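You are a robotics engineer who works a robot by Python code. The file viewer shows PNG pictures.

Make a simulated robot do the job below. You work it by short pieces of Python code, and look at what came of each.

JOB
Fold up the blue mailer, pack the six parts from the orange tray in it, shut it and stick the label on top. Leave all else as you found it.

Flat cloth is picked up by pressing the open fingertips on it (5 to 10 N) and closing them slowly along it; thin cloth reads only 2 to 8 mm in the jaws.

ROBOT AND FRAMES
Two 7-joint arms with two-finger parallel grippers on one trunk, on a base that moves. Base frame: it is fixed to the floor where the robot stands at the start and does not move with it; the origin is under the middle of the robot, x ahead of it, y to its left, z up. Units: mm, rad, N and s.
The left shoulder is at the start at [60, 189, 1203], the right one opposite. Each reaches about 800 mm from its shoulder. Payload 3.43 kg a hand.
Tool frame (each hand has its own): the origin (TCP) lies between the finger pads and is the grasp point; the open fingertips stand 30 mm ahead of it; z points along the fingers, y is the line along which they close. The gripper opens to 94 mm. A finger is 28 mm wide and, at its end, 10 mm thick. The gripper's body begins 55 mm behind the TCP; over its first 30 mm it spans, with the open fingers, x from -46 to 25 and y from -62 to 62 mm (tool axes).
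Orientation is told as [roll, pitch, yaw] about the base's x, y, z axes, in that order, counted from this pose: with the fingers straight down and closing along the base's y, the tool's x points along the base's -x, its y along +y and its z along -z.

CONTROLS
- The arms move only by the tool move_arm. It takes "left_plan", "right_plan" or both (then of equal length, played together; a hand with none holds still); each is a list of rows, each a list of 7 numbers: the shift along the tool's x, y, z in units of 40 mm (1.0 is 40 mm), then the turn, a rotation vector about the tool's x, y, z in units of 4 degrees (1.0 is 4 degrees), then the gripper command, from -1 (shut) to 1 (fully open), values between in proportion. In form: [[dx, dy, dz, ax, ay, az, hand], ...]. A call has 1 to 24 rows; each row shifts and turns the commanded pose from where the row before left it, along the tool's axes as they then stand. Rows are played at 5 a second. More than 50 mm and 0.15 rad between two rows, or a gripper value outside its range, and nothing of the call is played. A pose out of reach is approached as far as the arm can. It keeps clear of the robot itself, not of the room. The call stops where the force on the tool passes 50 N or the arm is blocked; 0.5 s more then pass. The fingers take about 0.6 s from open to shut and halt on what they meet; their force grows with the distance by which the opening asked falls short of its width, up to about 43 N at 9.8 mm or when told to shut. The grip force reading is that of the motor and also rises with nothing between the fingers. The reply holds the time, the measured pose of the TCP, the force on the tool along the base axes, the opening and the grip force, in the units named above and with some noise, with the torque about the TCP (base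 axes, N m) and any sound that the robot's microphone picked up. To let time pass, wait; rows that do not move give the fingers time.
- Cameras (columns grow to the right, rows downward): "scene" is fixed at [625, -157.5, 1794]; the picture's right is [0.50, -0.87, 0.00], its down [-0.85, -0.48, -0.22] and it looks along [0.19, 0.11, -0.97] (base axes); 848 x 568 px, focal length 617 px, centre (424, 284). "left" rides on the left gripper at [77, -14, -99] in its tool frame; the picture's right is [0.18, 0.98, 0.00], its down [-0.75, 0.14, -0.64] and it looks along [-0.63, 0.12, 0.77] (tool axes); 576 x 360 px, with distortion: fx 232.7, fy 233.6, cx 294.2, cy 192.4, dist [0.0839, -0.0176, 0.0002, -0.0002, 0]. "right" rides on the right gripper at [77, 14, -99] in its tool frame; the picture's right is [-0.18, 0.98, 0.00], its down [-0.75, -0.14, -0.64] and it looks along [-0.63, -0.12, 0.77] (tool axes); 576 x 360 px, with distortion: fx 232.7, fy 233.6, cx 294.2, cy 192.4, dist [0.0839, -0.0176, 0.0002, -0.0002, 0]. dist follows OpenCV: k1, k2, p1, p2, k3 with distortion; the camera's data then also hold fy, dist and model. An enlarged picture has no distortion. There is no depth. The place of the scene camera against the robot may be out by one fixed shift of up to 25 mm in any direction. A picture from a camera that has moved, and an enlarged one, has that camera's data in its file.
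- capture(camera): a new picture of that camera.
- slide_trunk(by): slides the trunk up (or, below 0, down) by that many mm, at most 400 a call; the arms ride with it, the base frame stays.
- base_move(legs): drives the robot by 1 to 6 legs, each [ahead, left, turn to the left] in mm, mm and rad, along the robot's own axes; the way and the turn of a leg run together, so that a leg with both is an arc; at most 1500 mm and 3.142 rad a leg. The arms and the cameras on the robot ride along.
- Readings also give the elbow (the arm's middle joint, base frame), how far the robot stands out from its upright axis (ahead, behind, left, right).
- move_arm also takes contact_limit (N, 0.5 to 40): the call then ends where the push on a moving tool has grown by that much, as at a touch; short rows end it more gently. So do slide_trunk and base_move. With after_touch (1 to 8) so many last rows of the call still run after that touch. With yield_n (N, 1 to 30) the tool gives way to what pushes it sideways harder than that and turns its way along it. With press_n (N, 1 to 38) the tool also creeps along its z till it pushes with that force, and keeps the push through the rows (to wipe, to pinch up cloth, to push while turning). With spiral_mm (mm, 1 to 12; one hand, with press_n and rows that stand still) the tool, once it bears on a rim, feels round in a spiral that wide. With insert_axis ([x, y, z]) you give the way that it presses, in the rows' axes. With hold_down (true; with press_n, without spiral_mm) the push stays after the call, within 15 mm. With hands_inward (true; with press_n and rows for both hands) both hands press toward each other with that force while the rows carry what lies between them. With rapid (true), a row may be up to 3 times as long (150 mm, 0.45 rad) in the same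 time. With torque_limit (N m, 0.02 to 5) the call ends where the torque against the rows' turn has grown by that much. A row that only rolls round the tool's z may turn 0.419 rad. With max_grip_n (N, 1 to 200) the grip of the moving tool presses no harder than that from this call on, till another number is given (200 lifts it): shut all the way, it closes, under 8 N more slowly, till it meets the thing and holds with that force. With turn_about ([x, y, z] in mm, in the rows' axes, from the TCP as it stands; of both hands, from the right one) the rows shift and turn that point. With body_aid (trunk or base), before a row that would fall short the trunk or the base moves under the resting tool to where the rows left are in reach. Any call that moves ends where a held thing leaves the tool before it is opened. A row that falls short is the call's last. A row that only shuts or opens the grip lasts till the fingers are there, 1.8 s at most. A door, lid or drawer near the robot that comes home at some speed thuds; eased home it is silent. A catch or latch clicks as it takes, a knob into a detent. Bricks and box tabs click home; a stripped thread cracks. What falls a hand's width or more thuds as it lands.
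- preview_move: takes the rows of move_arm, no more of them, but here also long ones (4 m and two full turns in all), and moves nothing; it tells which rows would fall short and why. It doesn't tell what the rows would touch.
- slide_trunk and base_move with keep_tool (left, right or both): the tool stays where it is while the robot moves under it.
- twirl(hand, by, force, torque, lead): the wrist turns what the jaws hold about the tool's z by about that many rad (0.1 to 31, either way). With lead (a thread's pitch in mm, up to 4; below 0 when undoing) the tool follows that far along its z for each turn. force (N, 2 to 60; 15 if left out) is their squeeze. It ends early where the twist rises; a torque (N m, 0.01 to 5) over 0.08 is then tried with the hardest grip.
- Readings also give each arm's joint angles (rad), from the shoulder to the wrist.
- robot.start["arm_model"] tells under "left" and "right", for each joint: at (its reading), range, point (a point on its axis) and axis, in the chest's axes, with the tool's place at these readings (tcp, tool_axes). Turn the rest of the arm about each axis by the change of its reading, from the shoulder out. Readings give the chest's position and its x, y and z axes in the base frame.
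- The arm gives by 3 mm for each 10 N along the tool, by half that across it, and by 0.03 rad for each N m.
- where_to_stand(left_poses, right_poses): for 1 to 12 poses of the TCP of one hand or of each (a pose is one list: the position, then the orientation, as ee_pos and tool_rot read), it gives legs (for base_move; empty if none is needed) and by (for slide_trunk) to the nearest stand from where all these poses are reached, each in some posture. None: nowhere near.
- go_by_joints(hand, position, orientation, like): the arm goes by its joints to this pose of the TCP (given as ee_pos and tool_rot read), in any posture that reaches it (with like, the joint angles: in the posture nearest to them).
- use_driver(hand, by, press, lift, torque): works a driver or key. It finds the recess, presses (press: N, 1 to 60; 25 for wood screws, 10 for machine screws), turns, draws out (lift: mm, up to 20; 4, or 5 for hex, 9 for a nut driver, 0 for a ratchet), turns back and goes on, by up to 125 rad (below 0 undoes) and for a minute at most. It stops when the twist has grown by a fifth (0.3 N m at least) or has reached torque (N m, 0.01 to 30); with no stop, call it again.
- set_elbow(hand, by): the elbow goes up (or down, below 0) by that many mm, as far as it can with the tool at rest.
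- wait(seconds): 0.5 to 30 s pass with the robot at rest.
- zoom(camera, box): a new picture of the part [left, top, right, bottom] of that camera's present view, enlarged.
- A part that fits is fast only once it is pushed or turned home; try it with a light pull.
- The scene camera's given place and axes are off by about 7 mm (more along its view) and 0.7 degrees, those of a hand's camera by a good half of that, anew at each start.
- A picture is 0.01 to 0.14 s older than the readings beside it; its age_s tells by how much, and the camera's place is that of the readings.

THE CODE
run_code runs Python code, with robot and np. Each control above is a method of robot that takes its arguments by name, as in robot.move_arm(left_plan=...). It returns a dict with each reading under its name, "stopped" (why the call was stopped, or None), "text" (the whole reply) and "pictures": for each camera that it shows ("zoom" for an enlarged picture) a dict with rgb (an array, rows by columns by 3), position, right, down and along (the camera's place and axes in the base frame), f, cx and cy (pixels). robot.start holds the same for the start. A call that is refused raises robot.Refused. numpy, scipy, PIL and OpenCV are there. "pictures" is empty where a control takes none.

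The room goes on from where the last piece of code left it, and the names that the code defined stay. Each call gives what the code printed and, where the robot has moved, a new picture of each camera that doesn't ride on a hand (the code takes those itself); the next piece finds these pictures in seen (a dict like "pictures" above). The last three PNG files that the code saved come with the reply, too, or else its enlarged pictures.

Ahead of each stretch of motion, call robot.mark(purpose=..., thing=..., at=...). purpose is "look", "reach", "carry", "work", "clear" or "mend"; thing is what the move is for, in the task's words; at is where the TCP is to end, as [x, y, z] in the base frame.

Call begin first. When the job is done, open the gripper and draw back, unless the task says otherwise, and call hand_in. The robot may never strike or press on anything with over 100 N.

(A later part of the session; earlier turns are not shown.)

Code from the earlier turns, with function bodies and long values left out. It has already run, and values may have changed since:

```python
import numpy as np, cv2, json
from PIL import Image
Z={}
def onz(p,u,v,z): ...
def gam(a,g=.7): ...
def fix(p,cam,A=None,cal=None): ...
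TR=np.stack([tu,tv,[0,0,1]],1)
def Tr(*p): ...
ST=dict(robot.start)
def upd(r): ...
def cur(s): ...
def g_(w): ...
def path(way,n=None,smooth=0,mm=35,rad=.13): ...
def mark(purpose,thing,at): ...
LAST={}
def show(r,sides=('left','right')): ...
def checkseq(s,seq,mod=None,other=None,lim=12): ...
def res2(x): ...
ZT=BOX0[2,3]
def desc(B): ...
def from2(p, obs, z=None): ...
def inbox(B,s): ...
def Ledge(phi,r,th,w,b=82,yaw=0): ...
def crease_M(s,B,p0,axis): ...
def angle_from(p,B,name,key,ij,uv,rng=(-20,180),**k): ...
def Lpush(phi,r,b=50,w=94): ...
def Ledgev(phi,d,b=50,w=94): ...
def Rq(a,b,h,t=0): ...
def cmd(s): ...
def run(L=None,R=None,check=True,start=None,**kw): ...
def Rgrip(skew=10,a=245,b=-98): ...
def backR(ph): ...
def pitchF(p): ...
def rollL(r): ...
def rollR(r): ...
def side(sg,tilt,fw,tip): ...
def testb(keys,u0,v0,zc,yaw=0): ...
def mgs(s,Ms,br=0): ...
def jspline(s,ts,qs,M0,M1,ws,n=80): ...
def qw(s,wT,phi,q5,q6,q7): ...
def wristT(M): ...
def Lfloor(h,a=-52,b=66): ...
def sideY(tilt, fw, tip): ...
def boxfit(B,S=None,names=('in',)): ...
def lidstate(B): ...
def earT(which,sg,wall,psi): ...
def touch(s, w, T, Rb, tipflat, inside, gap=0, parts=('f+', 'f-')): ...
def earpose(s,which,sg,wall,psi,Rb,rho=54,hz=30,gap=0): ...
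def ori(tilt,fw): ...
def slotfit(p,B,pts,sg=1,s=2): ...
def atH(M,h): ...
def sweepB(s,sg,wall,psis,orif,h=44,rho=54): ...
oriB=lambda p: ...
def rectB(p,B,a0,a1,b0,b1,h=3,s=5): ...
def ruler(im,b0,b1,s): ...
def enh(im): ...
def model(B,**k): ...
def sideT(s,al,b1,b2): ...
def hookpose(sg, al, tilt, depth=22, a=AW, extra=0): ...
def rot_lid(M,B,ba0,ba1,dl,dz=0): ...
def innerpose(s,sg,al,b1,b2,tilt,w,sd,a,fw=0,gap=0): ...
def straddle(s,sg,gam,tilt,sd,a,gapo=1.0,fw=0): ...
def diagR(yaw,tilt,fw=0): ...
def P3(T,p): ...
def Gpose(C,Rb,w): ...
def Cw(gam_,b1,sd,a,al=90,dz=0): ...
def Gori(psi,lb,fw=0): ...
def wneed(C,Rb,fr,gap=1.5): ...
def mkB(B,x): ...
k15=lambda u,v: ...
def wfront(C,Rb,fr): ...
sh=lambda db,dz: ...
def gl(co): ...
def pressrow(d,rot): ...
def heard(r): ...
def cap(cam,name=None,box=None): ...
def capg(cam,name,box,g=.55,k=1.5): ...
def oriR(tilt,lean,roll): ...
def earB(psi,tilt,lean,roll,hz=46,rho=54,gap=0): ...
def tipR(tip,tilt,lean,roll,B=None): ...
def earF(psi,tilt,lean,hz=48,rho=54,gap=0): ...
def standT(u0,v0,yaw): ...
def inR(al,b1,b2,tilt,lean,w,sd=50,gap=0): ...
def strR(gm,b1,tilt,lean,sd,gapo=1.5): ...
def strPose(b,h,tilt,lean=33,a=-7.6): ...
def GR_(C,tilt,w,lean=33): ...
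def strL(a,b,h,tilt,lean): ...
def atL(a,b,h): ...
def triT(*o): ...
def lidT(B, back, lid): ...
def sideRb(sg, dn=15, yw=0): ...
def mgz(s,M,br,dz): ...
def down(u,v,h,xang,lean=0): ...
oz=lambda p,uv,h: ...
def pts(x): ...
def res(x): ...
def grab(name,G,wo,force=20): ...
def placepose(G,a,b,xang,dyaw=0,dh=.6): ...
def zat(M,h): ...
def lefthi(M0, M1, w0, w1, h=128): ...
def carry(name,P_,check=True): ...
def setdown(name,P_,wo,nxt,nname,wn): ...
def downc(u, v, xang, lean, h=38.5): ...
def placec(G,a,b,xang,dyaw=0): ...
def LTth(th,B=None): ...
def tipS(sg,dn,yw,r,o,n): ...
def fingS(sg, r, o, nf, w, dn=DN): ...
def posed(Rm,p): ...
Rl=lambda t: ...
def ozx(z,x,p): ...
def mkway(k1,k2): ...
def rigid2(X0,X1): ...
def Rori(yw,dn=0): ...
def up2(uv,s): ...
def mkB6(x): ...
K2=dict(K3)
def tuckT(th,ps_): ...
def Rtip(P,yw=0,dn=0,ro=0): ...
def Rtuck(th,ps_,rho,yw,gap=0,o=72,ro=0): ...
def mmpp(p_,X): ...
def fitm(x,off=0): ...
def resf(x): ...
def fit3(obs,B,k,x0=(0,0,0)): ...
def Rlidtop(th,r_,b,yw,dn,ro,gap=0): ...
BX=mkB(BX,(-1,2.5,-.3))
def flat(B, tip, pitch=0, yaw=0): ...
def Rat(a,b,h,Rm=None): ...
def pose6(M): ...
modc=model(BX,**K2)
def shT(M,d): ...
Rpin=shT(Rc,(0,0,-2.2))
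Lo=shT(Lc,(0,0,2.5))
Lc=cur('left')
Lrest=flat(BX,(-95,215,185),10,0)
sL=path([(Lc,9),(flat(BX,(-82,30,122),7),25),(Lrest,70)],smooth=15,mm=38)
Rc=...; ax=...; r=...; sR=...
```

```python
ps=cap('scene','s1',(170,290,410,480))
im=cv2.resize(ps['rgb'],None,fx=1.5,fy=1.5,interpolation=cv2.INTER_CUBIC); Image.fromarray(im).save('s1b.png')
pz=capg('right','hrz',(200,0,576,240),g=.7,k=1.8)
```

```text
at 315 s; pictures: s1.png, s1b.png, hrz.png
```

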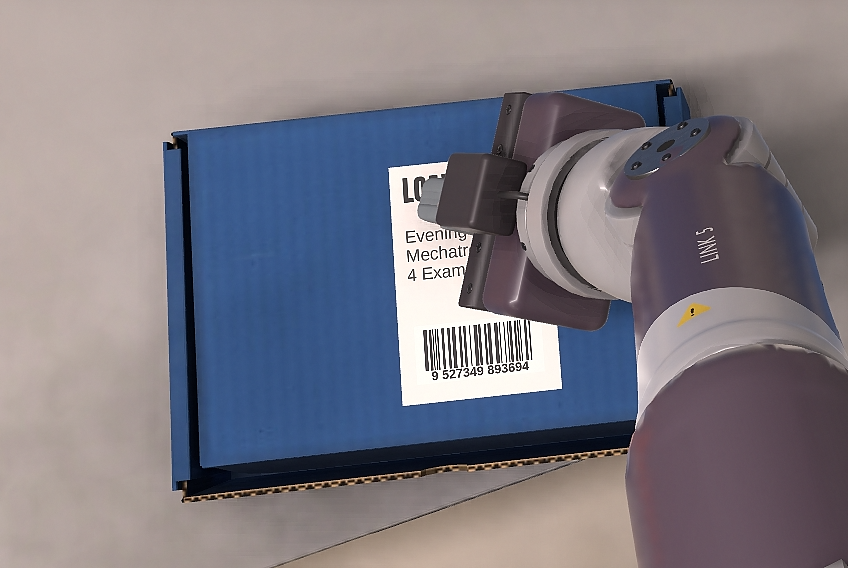

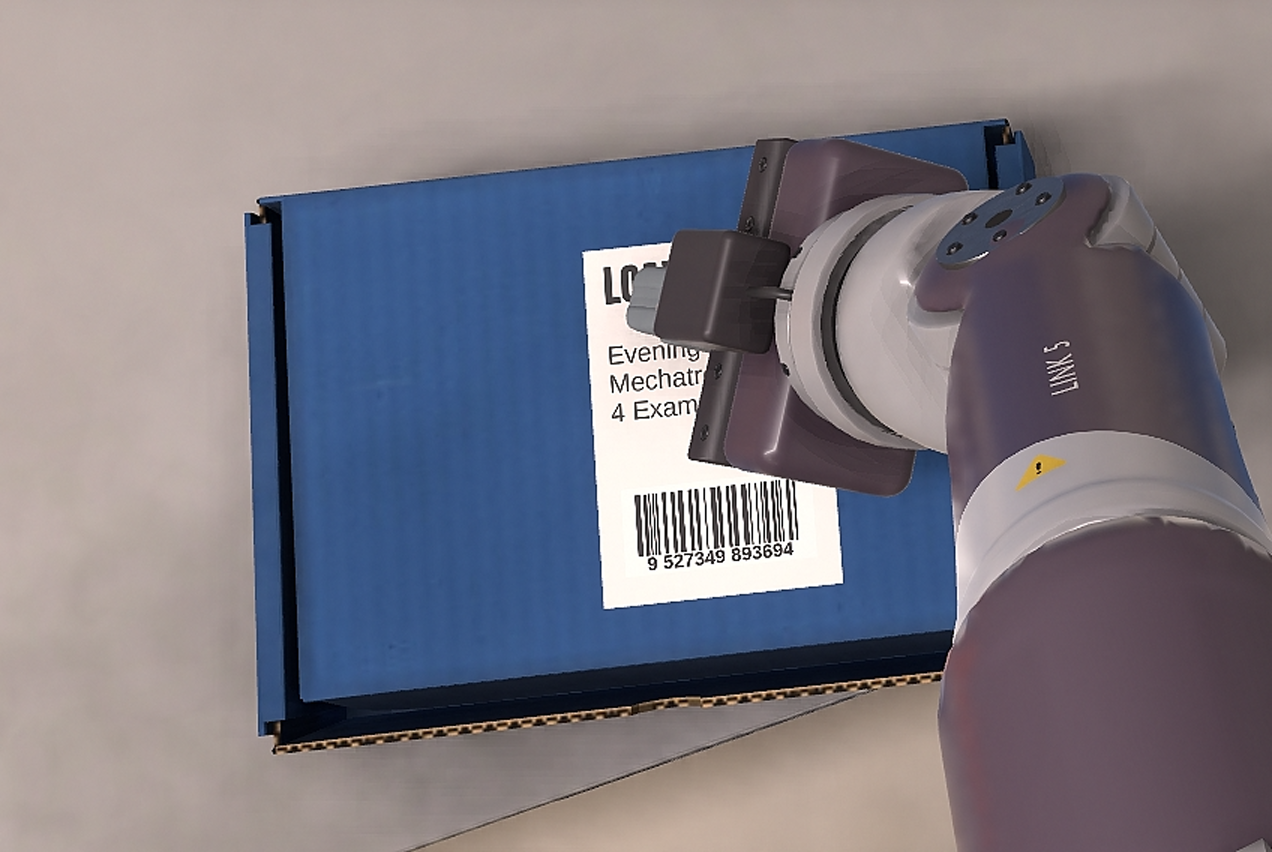

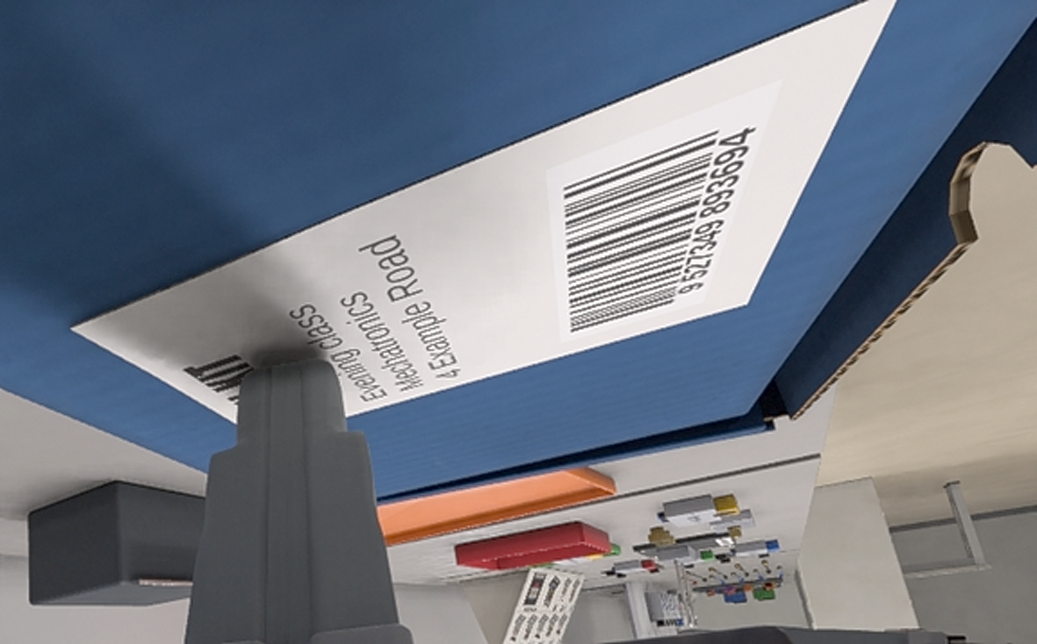

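```python
x4,e=fit3([('back',1,(1006,123)),('back',2,(260,202)),('front',2,(276,750))],BX,K2,(-78,0,-5)); B4=mkB(BX,x4); print(desc(B4),e)
Rc=cur('right'); dB=TR@np.array([82,-4,0.])
sR=[(Tr(*(dB*t))@Rc,-1) for t in (.05,.15,.3,.45,.6,.75,.88,.96,1)]
mark('mend','blue mailer',sR[-1][0])
r=run(R=sR,press_n=8,insert_axis=ax); heard(r)
ps=cap('scene','s1',(170,240,410,430))
im=cv2.resize(ps['rgb'],None,fx=1.5,fy=1.5,interpolation=cv2.INTER_CUBIC); Image.fromarray(im).save('s1b.png')
pz=capg('right','hrz',(200,0,576,240),g=.7,k=1.8)
```

```text
(array([99.5, 95.4,  0. ]), array([ -0. ,   0. , -12.8])) 1.7036473142507589
t 316.7 stopped None ["right joints allow a turn about the tool's z of: [1.745, -4.538]", 'stops so far: 2, the hardest at 67 N']
right T [204.7  56.5 106.3] err [-3.4 -0.4 -0.8] 0.8deg F [-4.2 -0.6  8.2] M [ 0.01  0.1  -0.01] w 0.0 32.7 q [-0.15  1.01  0.27  1.11 -2.14 -0.7   1.24]
at 317 s; pictures: scene, s1.png, s1b.png, hrz.png
```

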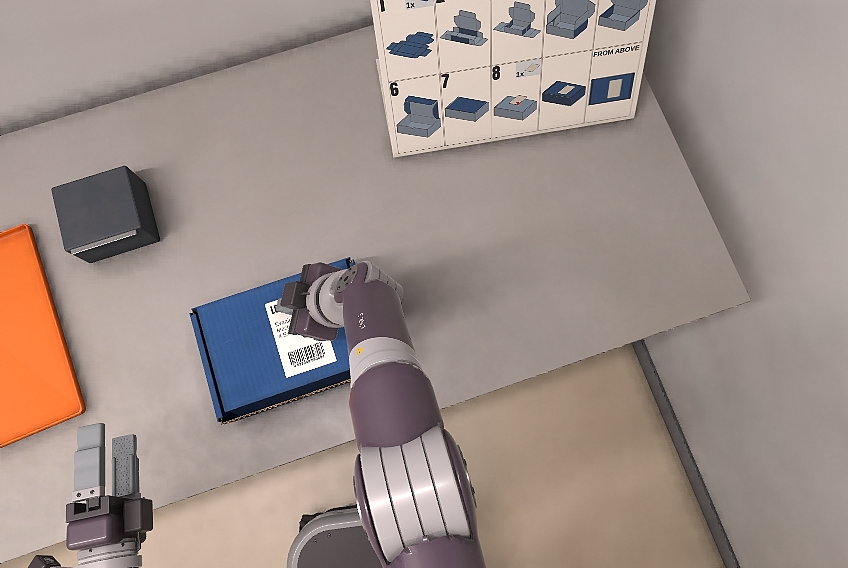

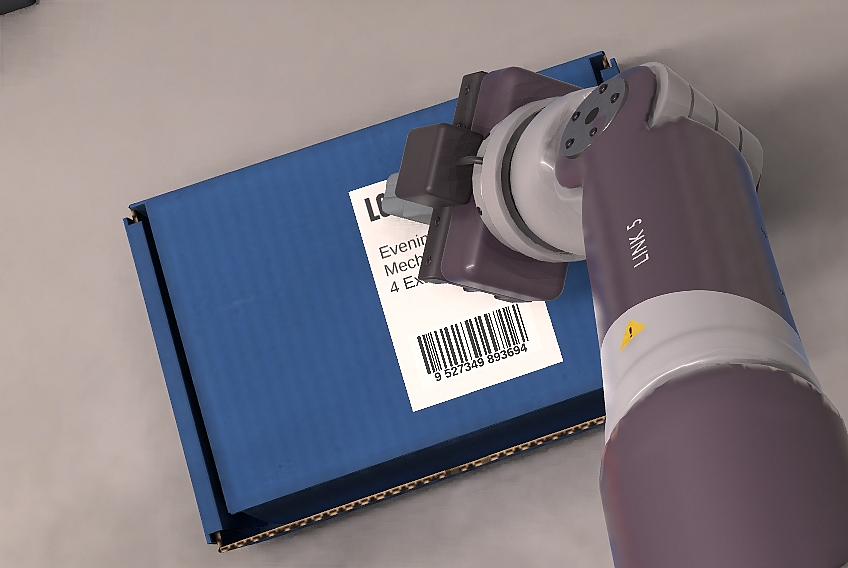

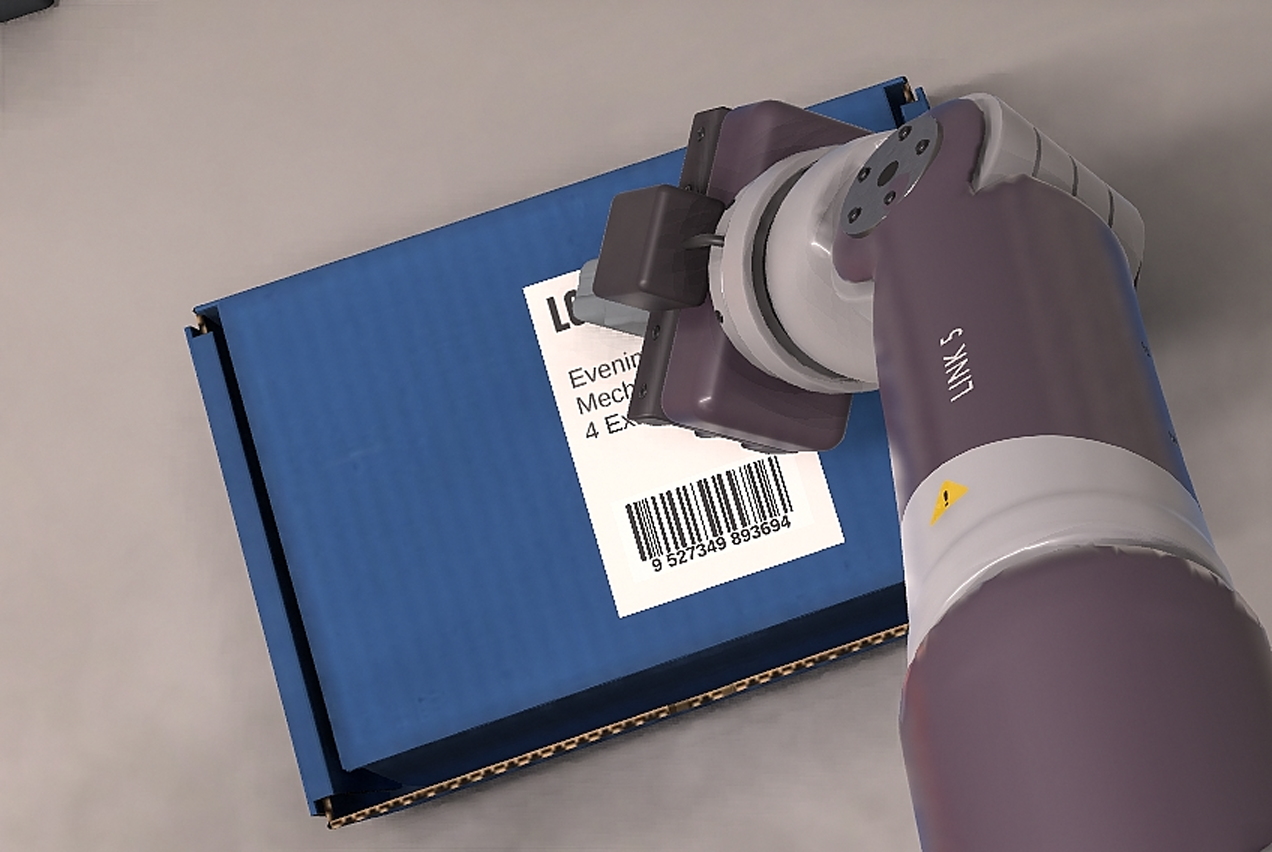

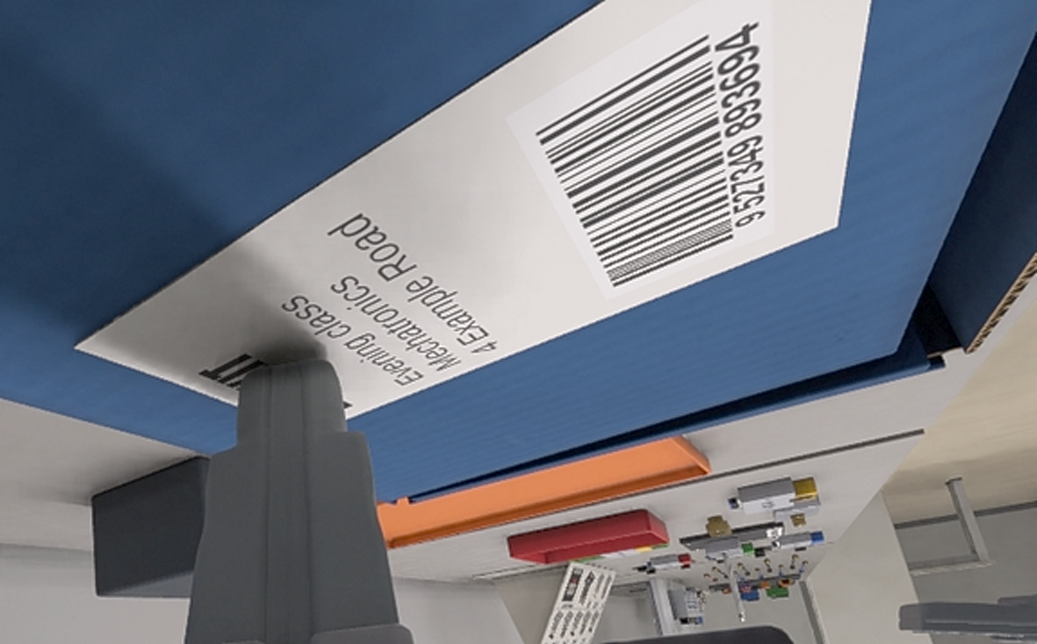

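```python
x5,e=fit3([('back',1,(904,80)),('back',2,(196,310)),('front',2,(330,826))],BX,K2,(0,0,5)); BX=mkB(BX,x5); print(desc(BX),e)
iB=np.linalg.inv(BX)
labc=[P3(iB,onz(ps,*up2(uv,1.5),ZT+h)).round(1) for uv,h in(((523,287),74),((620,617),70),((845,541),70))]; print(labc)
Rc=cur('right'); Rr_=Rc[:3,:3]; t0=P3(iB,P3(Rc,(0,0,30))); print(t0)
def dab(a,h,a0,h0): 
    b=t0[1]
    return [(Rat(a0-2,b,h0+6),-1),(Rat((a0+a)/2,b,h0+9),-1),(Rat(a+1,b,h+7),-1),(Rat(a,b,h),-1),(Rat(a,b,h-3),-1),(Rat(a,b,h-3),-1)]
am=(labc[0][0]+labc[1][0])/2+3.5
sR=dab(am,81,t0[0],t0[2]); mark('work','label',sR[-1][0])
r=run(R=sR); heard(r); t1=P3(iB,P3(cur('right'),(0,0,30))); print(t1)
if not r['stopped'] and np.linalg.norm(ST['right_force'])<22:
    sR=dab(am-38,t1[2]-1.7,t1[0],t1[2]); mark('work','label',sR[-1][0])
    r=run(R=sR); heard(r); print(P3(iB,P3(cur('right'),(0,0,30))))
pz=capg('right','hrz',(60,0,500,240),g=.7,k=1.8)
```

```text
(array([168. ,  83.6,  -0. ]), array([-0. ,  0. , -0.1])) 3.57525604925263
[array([60.3, 17.7, 74. ]), array([-53.7,  18.3,  70. ]), array([-53.9, -57.9,  70. ])]
[ 45.311 -11.239  82.249]
t 318.0 stopped None ["right joints allow a turn about the tool's z of: [1.92, -4.363]", 'stops so far: 2, the hardest at 67 N']
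right T [166.5  56.4 106.1] err [ 0.4 -0.2  4. ] 0.4deg F [0.2 1.9 9.8] M [ 0.15 -0.05  0.  ] w 0.0 32.4 q [-0.15  0.86  0.4   1.27 -1.99 -0.64  1.04]
[  7.321 -11.385  82.136]
t 319.3 stopped None ["right joints allow a turn about the tool's z of: [2.269, -4.363]", 'stops so far: 2, the hardest at 67 N']
right T [128.5  56.6 105.3] err [ 0.3 -0.1  3.8] 0.3deg F [ 0.2  0.2 10. ] M [ 0.07 -0.05 -0.03] w 0.0 32.7 q [-0.14  0.72  0.52  1.4  -1.86 -0.6   0.87]
[-30.802 -11.223  81.315]
at 319 s; pictures: scene, hrz.png
```

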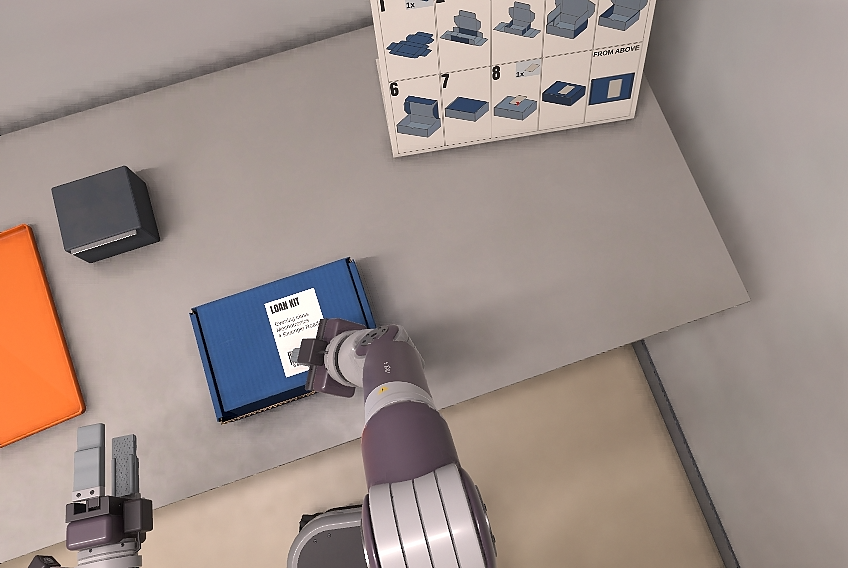

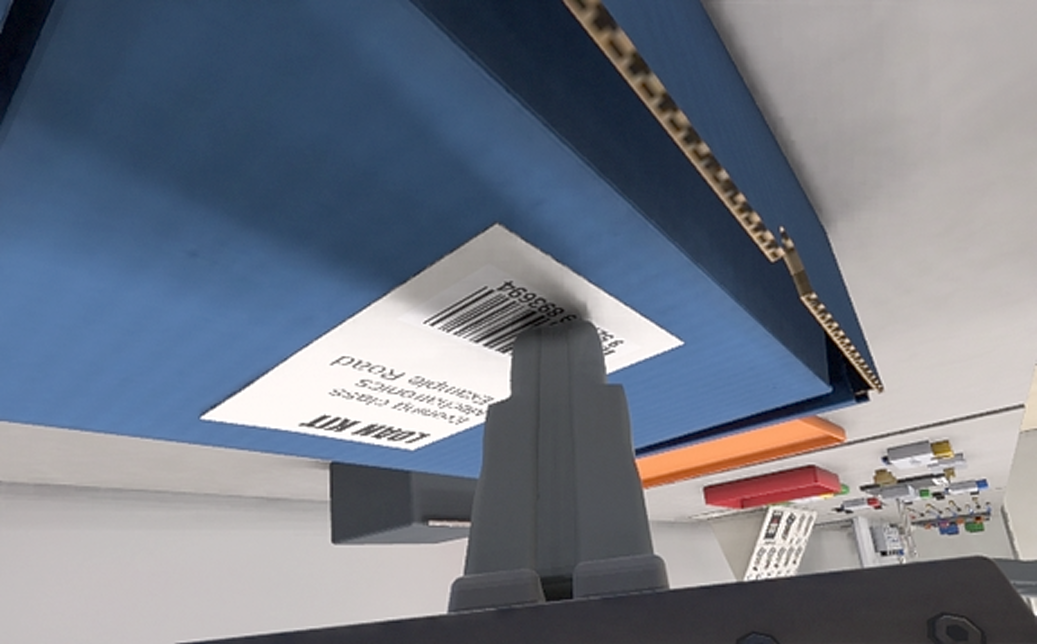

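```python
Rc=cmd('right')
Rrest=Rat(-85,-235,190)
sR=path([(Rc,0),(Rat(-33,-18,108),0),(Rat(-50,-90,160),35),(Rrest,70)],smooth=10,mm=38)
checkseq('right',sR[1:],model(BX,**K2),lim=15)
mark('clear','blue mailer',Rrest)
r=run(R=sR); heard(r)
ps=cap('scene','s1',(160,235,410,440)); Z['fin0']=ps
im=cv2.resize(ps['rgb'],None,fx=1.5,fy=1.5,interpolation=cv2.INTER_CUBIC); Image.fromarray(im).save('s1b.png')
pr=cap('right','hr'); Image.fromarray(cv2.resize(gam(pr['rgb'],.7),None,fx=2,fy=2,interpolation=cv2.INTER_CUBIC)).save('hr.png')
pl=cap('left','hl'); Image.fromarray(cv2.resize(gam(pl['rgb'],.7),None,fx=2,fy=2,interpolation=cv2.INTER_CUBIC)).save('hl.png')
```

```text
t 321.5 stopped None ["right joints allow a turn about the tool's z of: [1.92, -4.014]", 'stops so far: 2, the hardest at 67 N']
right T [  74.  -168.4  212.8] err [-0.1 -1.4 -1.3] 0.3deg F [-0.3  0.2  0.5] M [ 0.01 -0.    0.01] w 69.8 0.0 q [ 0.39  0.6   0.32  1.46 -2.35 -1.    0.96]
at 322 s; pictures: scene, s1b.png, hr.png, hl.png
```

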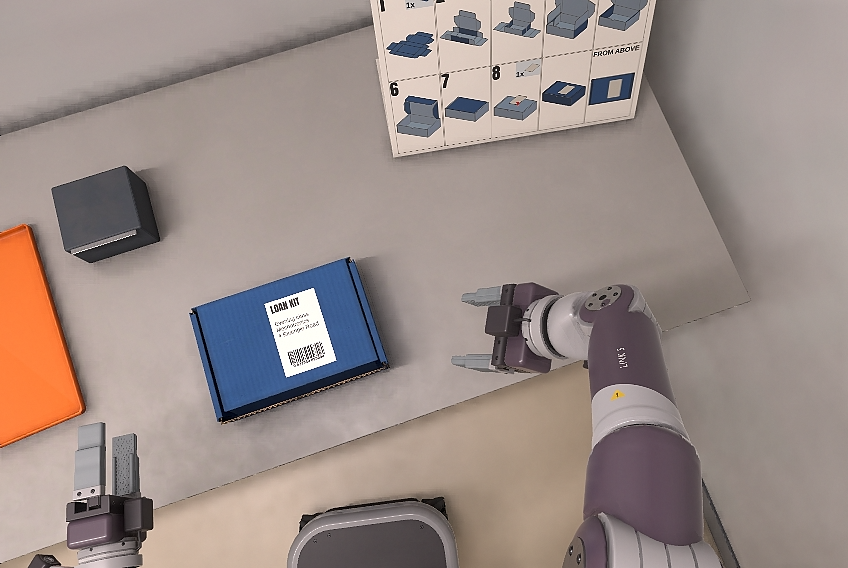

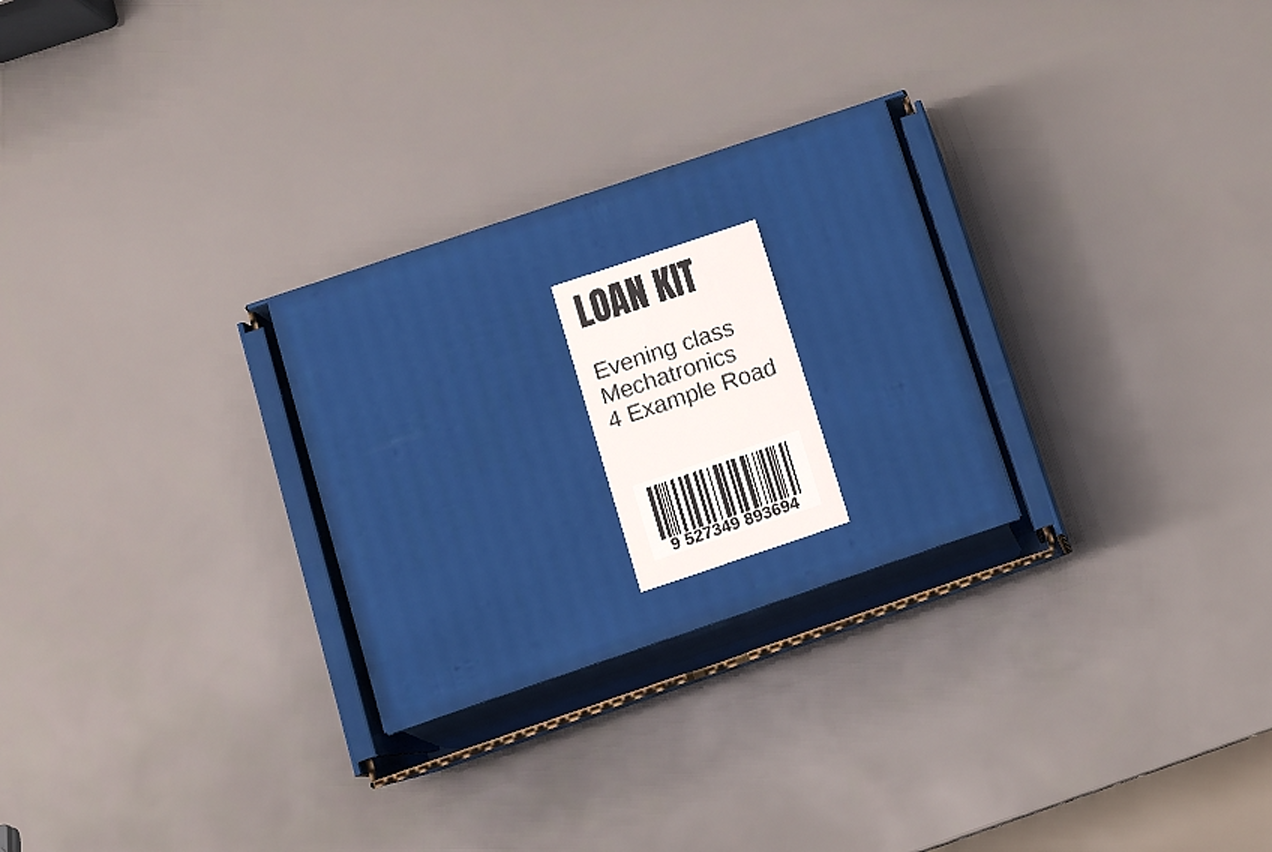

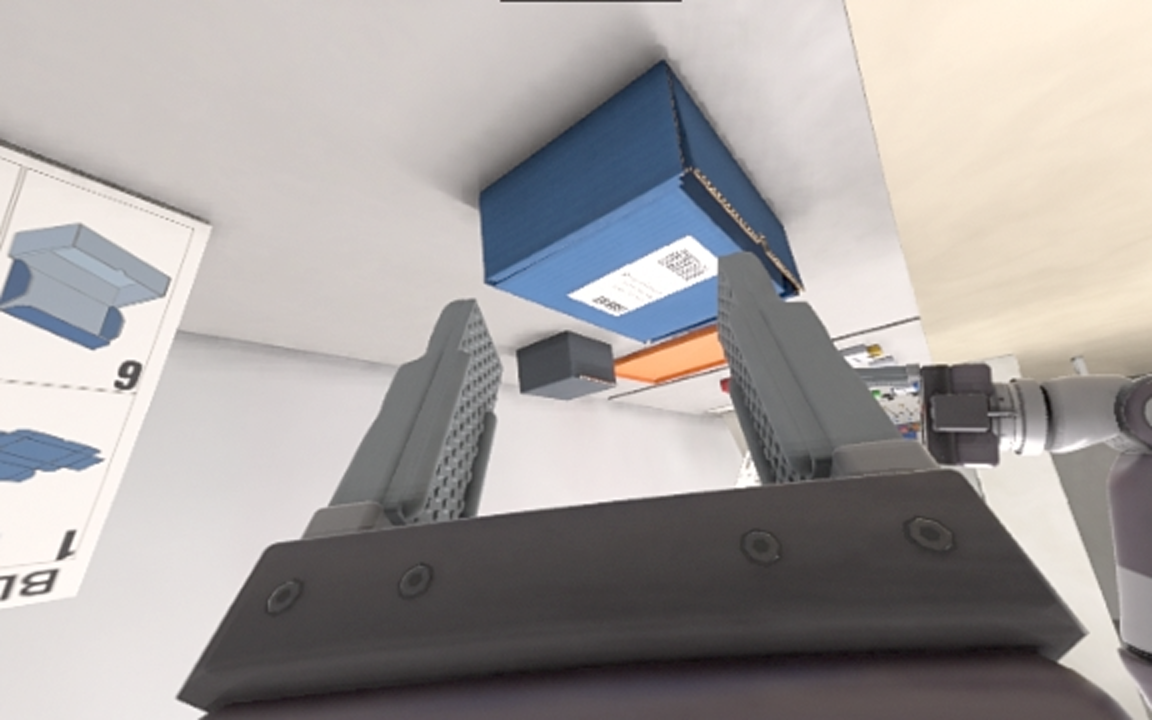

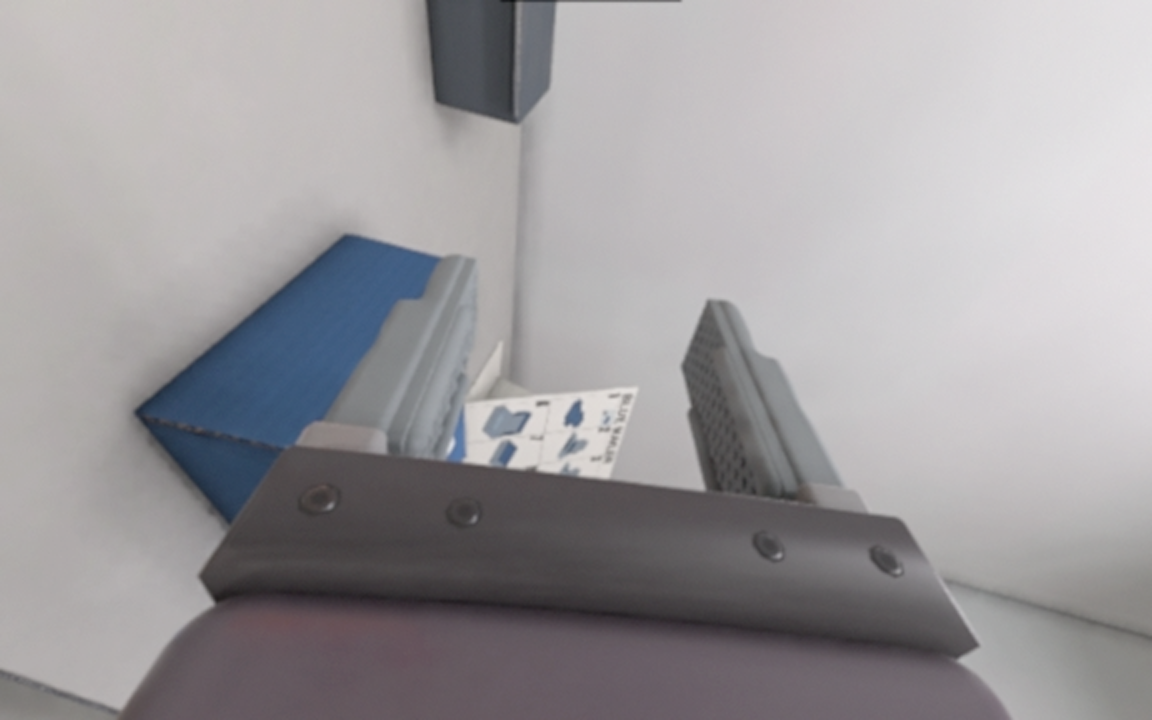

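```python
a_=capg('right','w0',(230,20,420,180),g=.7,k=1.8)
r=upd(robot.wait(seconds=6)); heard(r)
b_=capg('right','w1',(230,20,420,180),g=.7,k=1.8)
ps=cap('scene','s1',(160,235,410,440))
d=np.abs(cv2.GaussianBlur(ps['rgb'],(5,5),0).astype(int)-cv2.GaussianBlur(Z['fin0']['rgb'],(5,5),0).astype(int)).max(2); print('scene change',d.max(),(d>25).sum())
d=np.abs(cv2.GaussianBlur(a_['rgb'],(5,5),0).astype(int)-cv2.GaussianBlur(b_['rgb'],(5,5),0).astype(int)).max(2); print('hand cam change',d.max(),(d>25).sum())
s0=fix(robot.start['pictures']['scene'],'scene',None) if False else robot.start['pictures']['scene']
now=cap('scene')
Image.fromarray(np.vstack([s0['rgb'],now['rgb']])).save('cmp.png')
print([l for l in r['text'].split('\n') if 'stops' in l])
```

```text
scene change 19 0
hand cam change 25 0
['stops so far: 2, the hardest at 67 N']
at 328 s; pictures: scene, w1.png, s1.png, cmp.png
```

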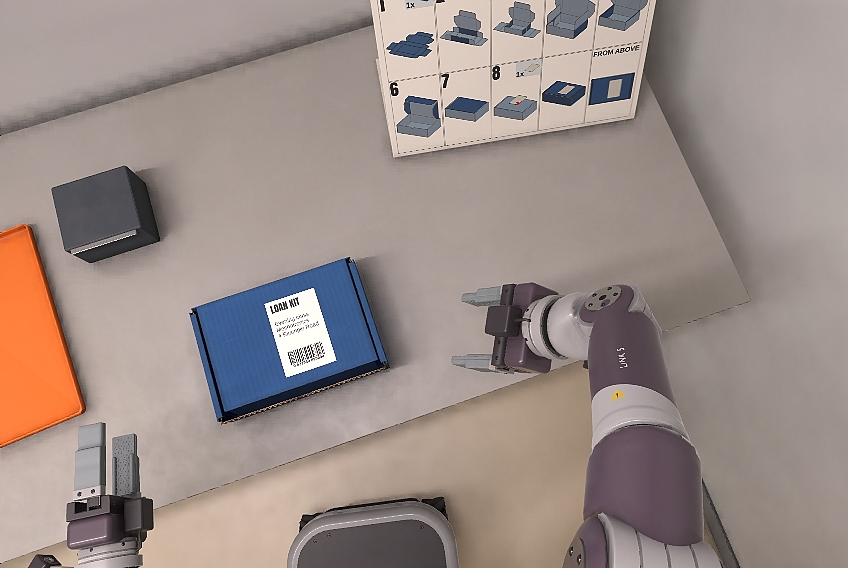

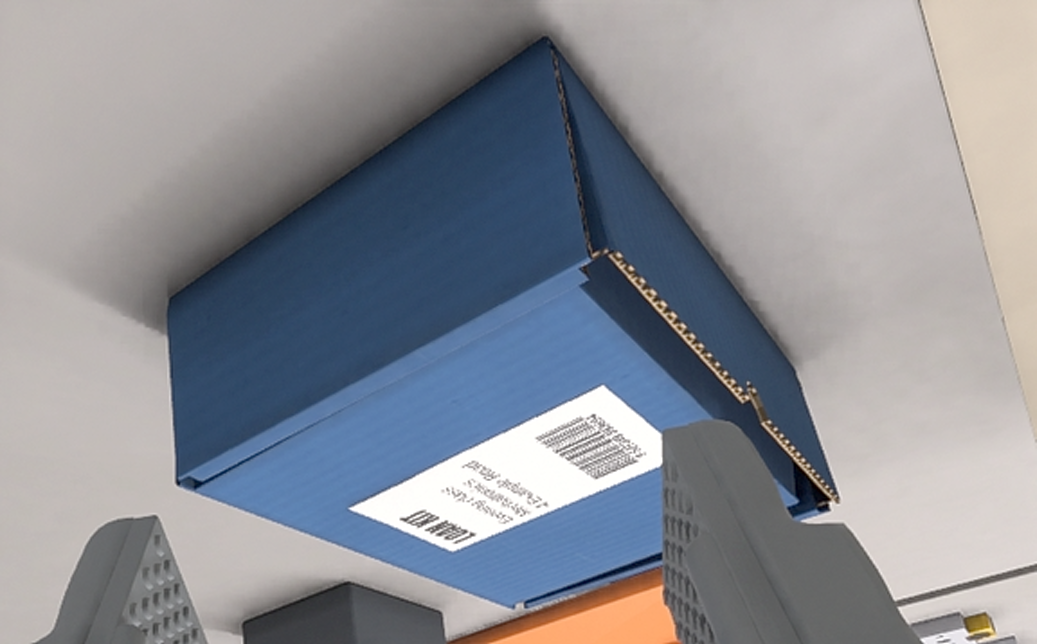

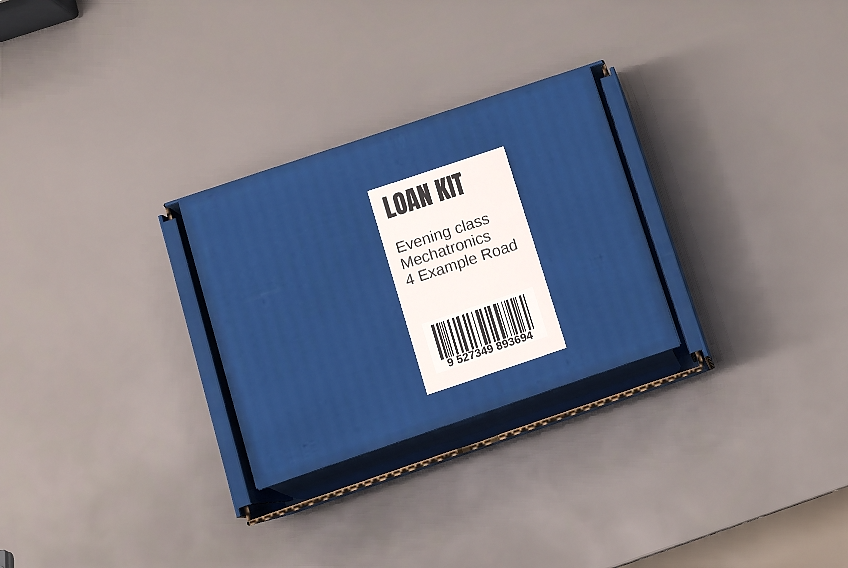

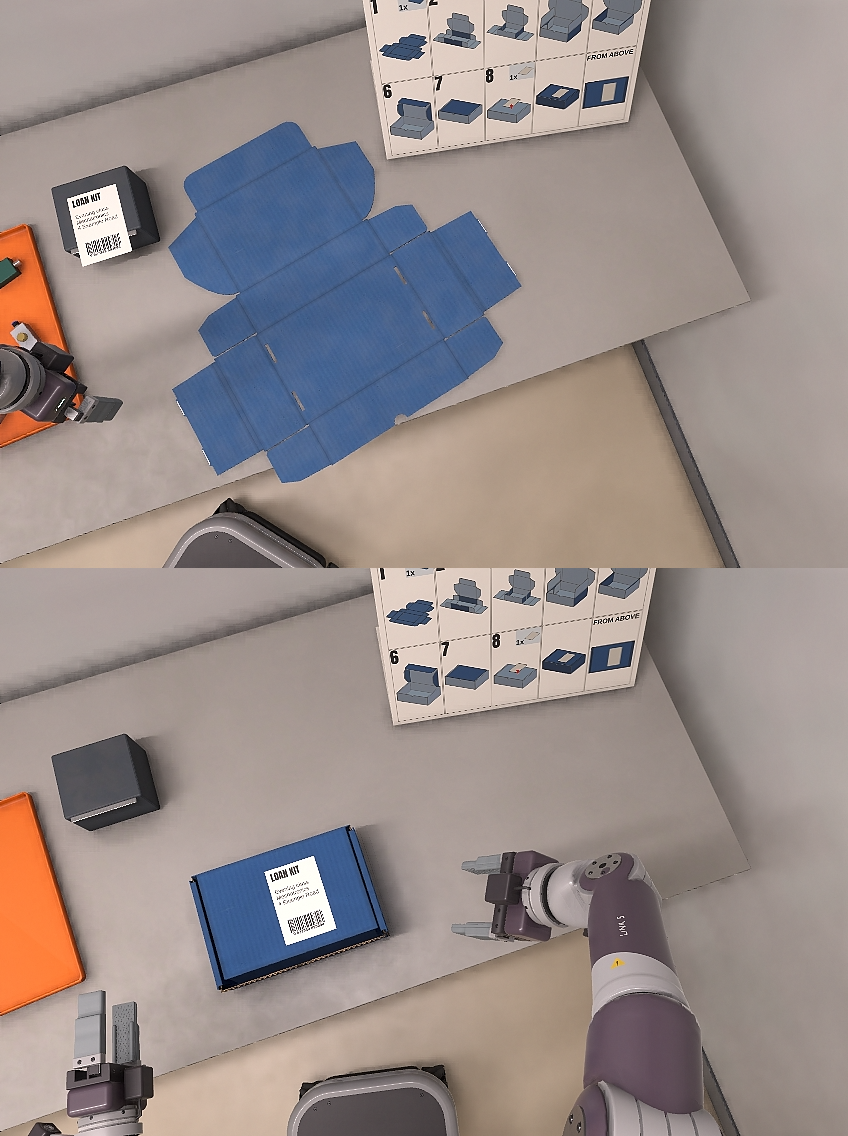

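Request:
hand_in()

```text
Handed in.
```

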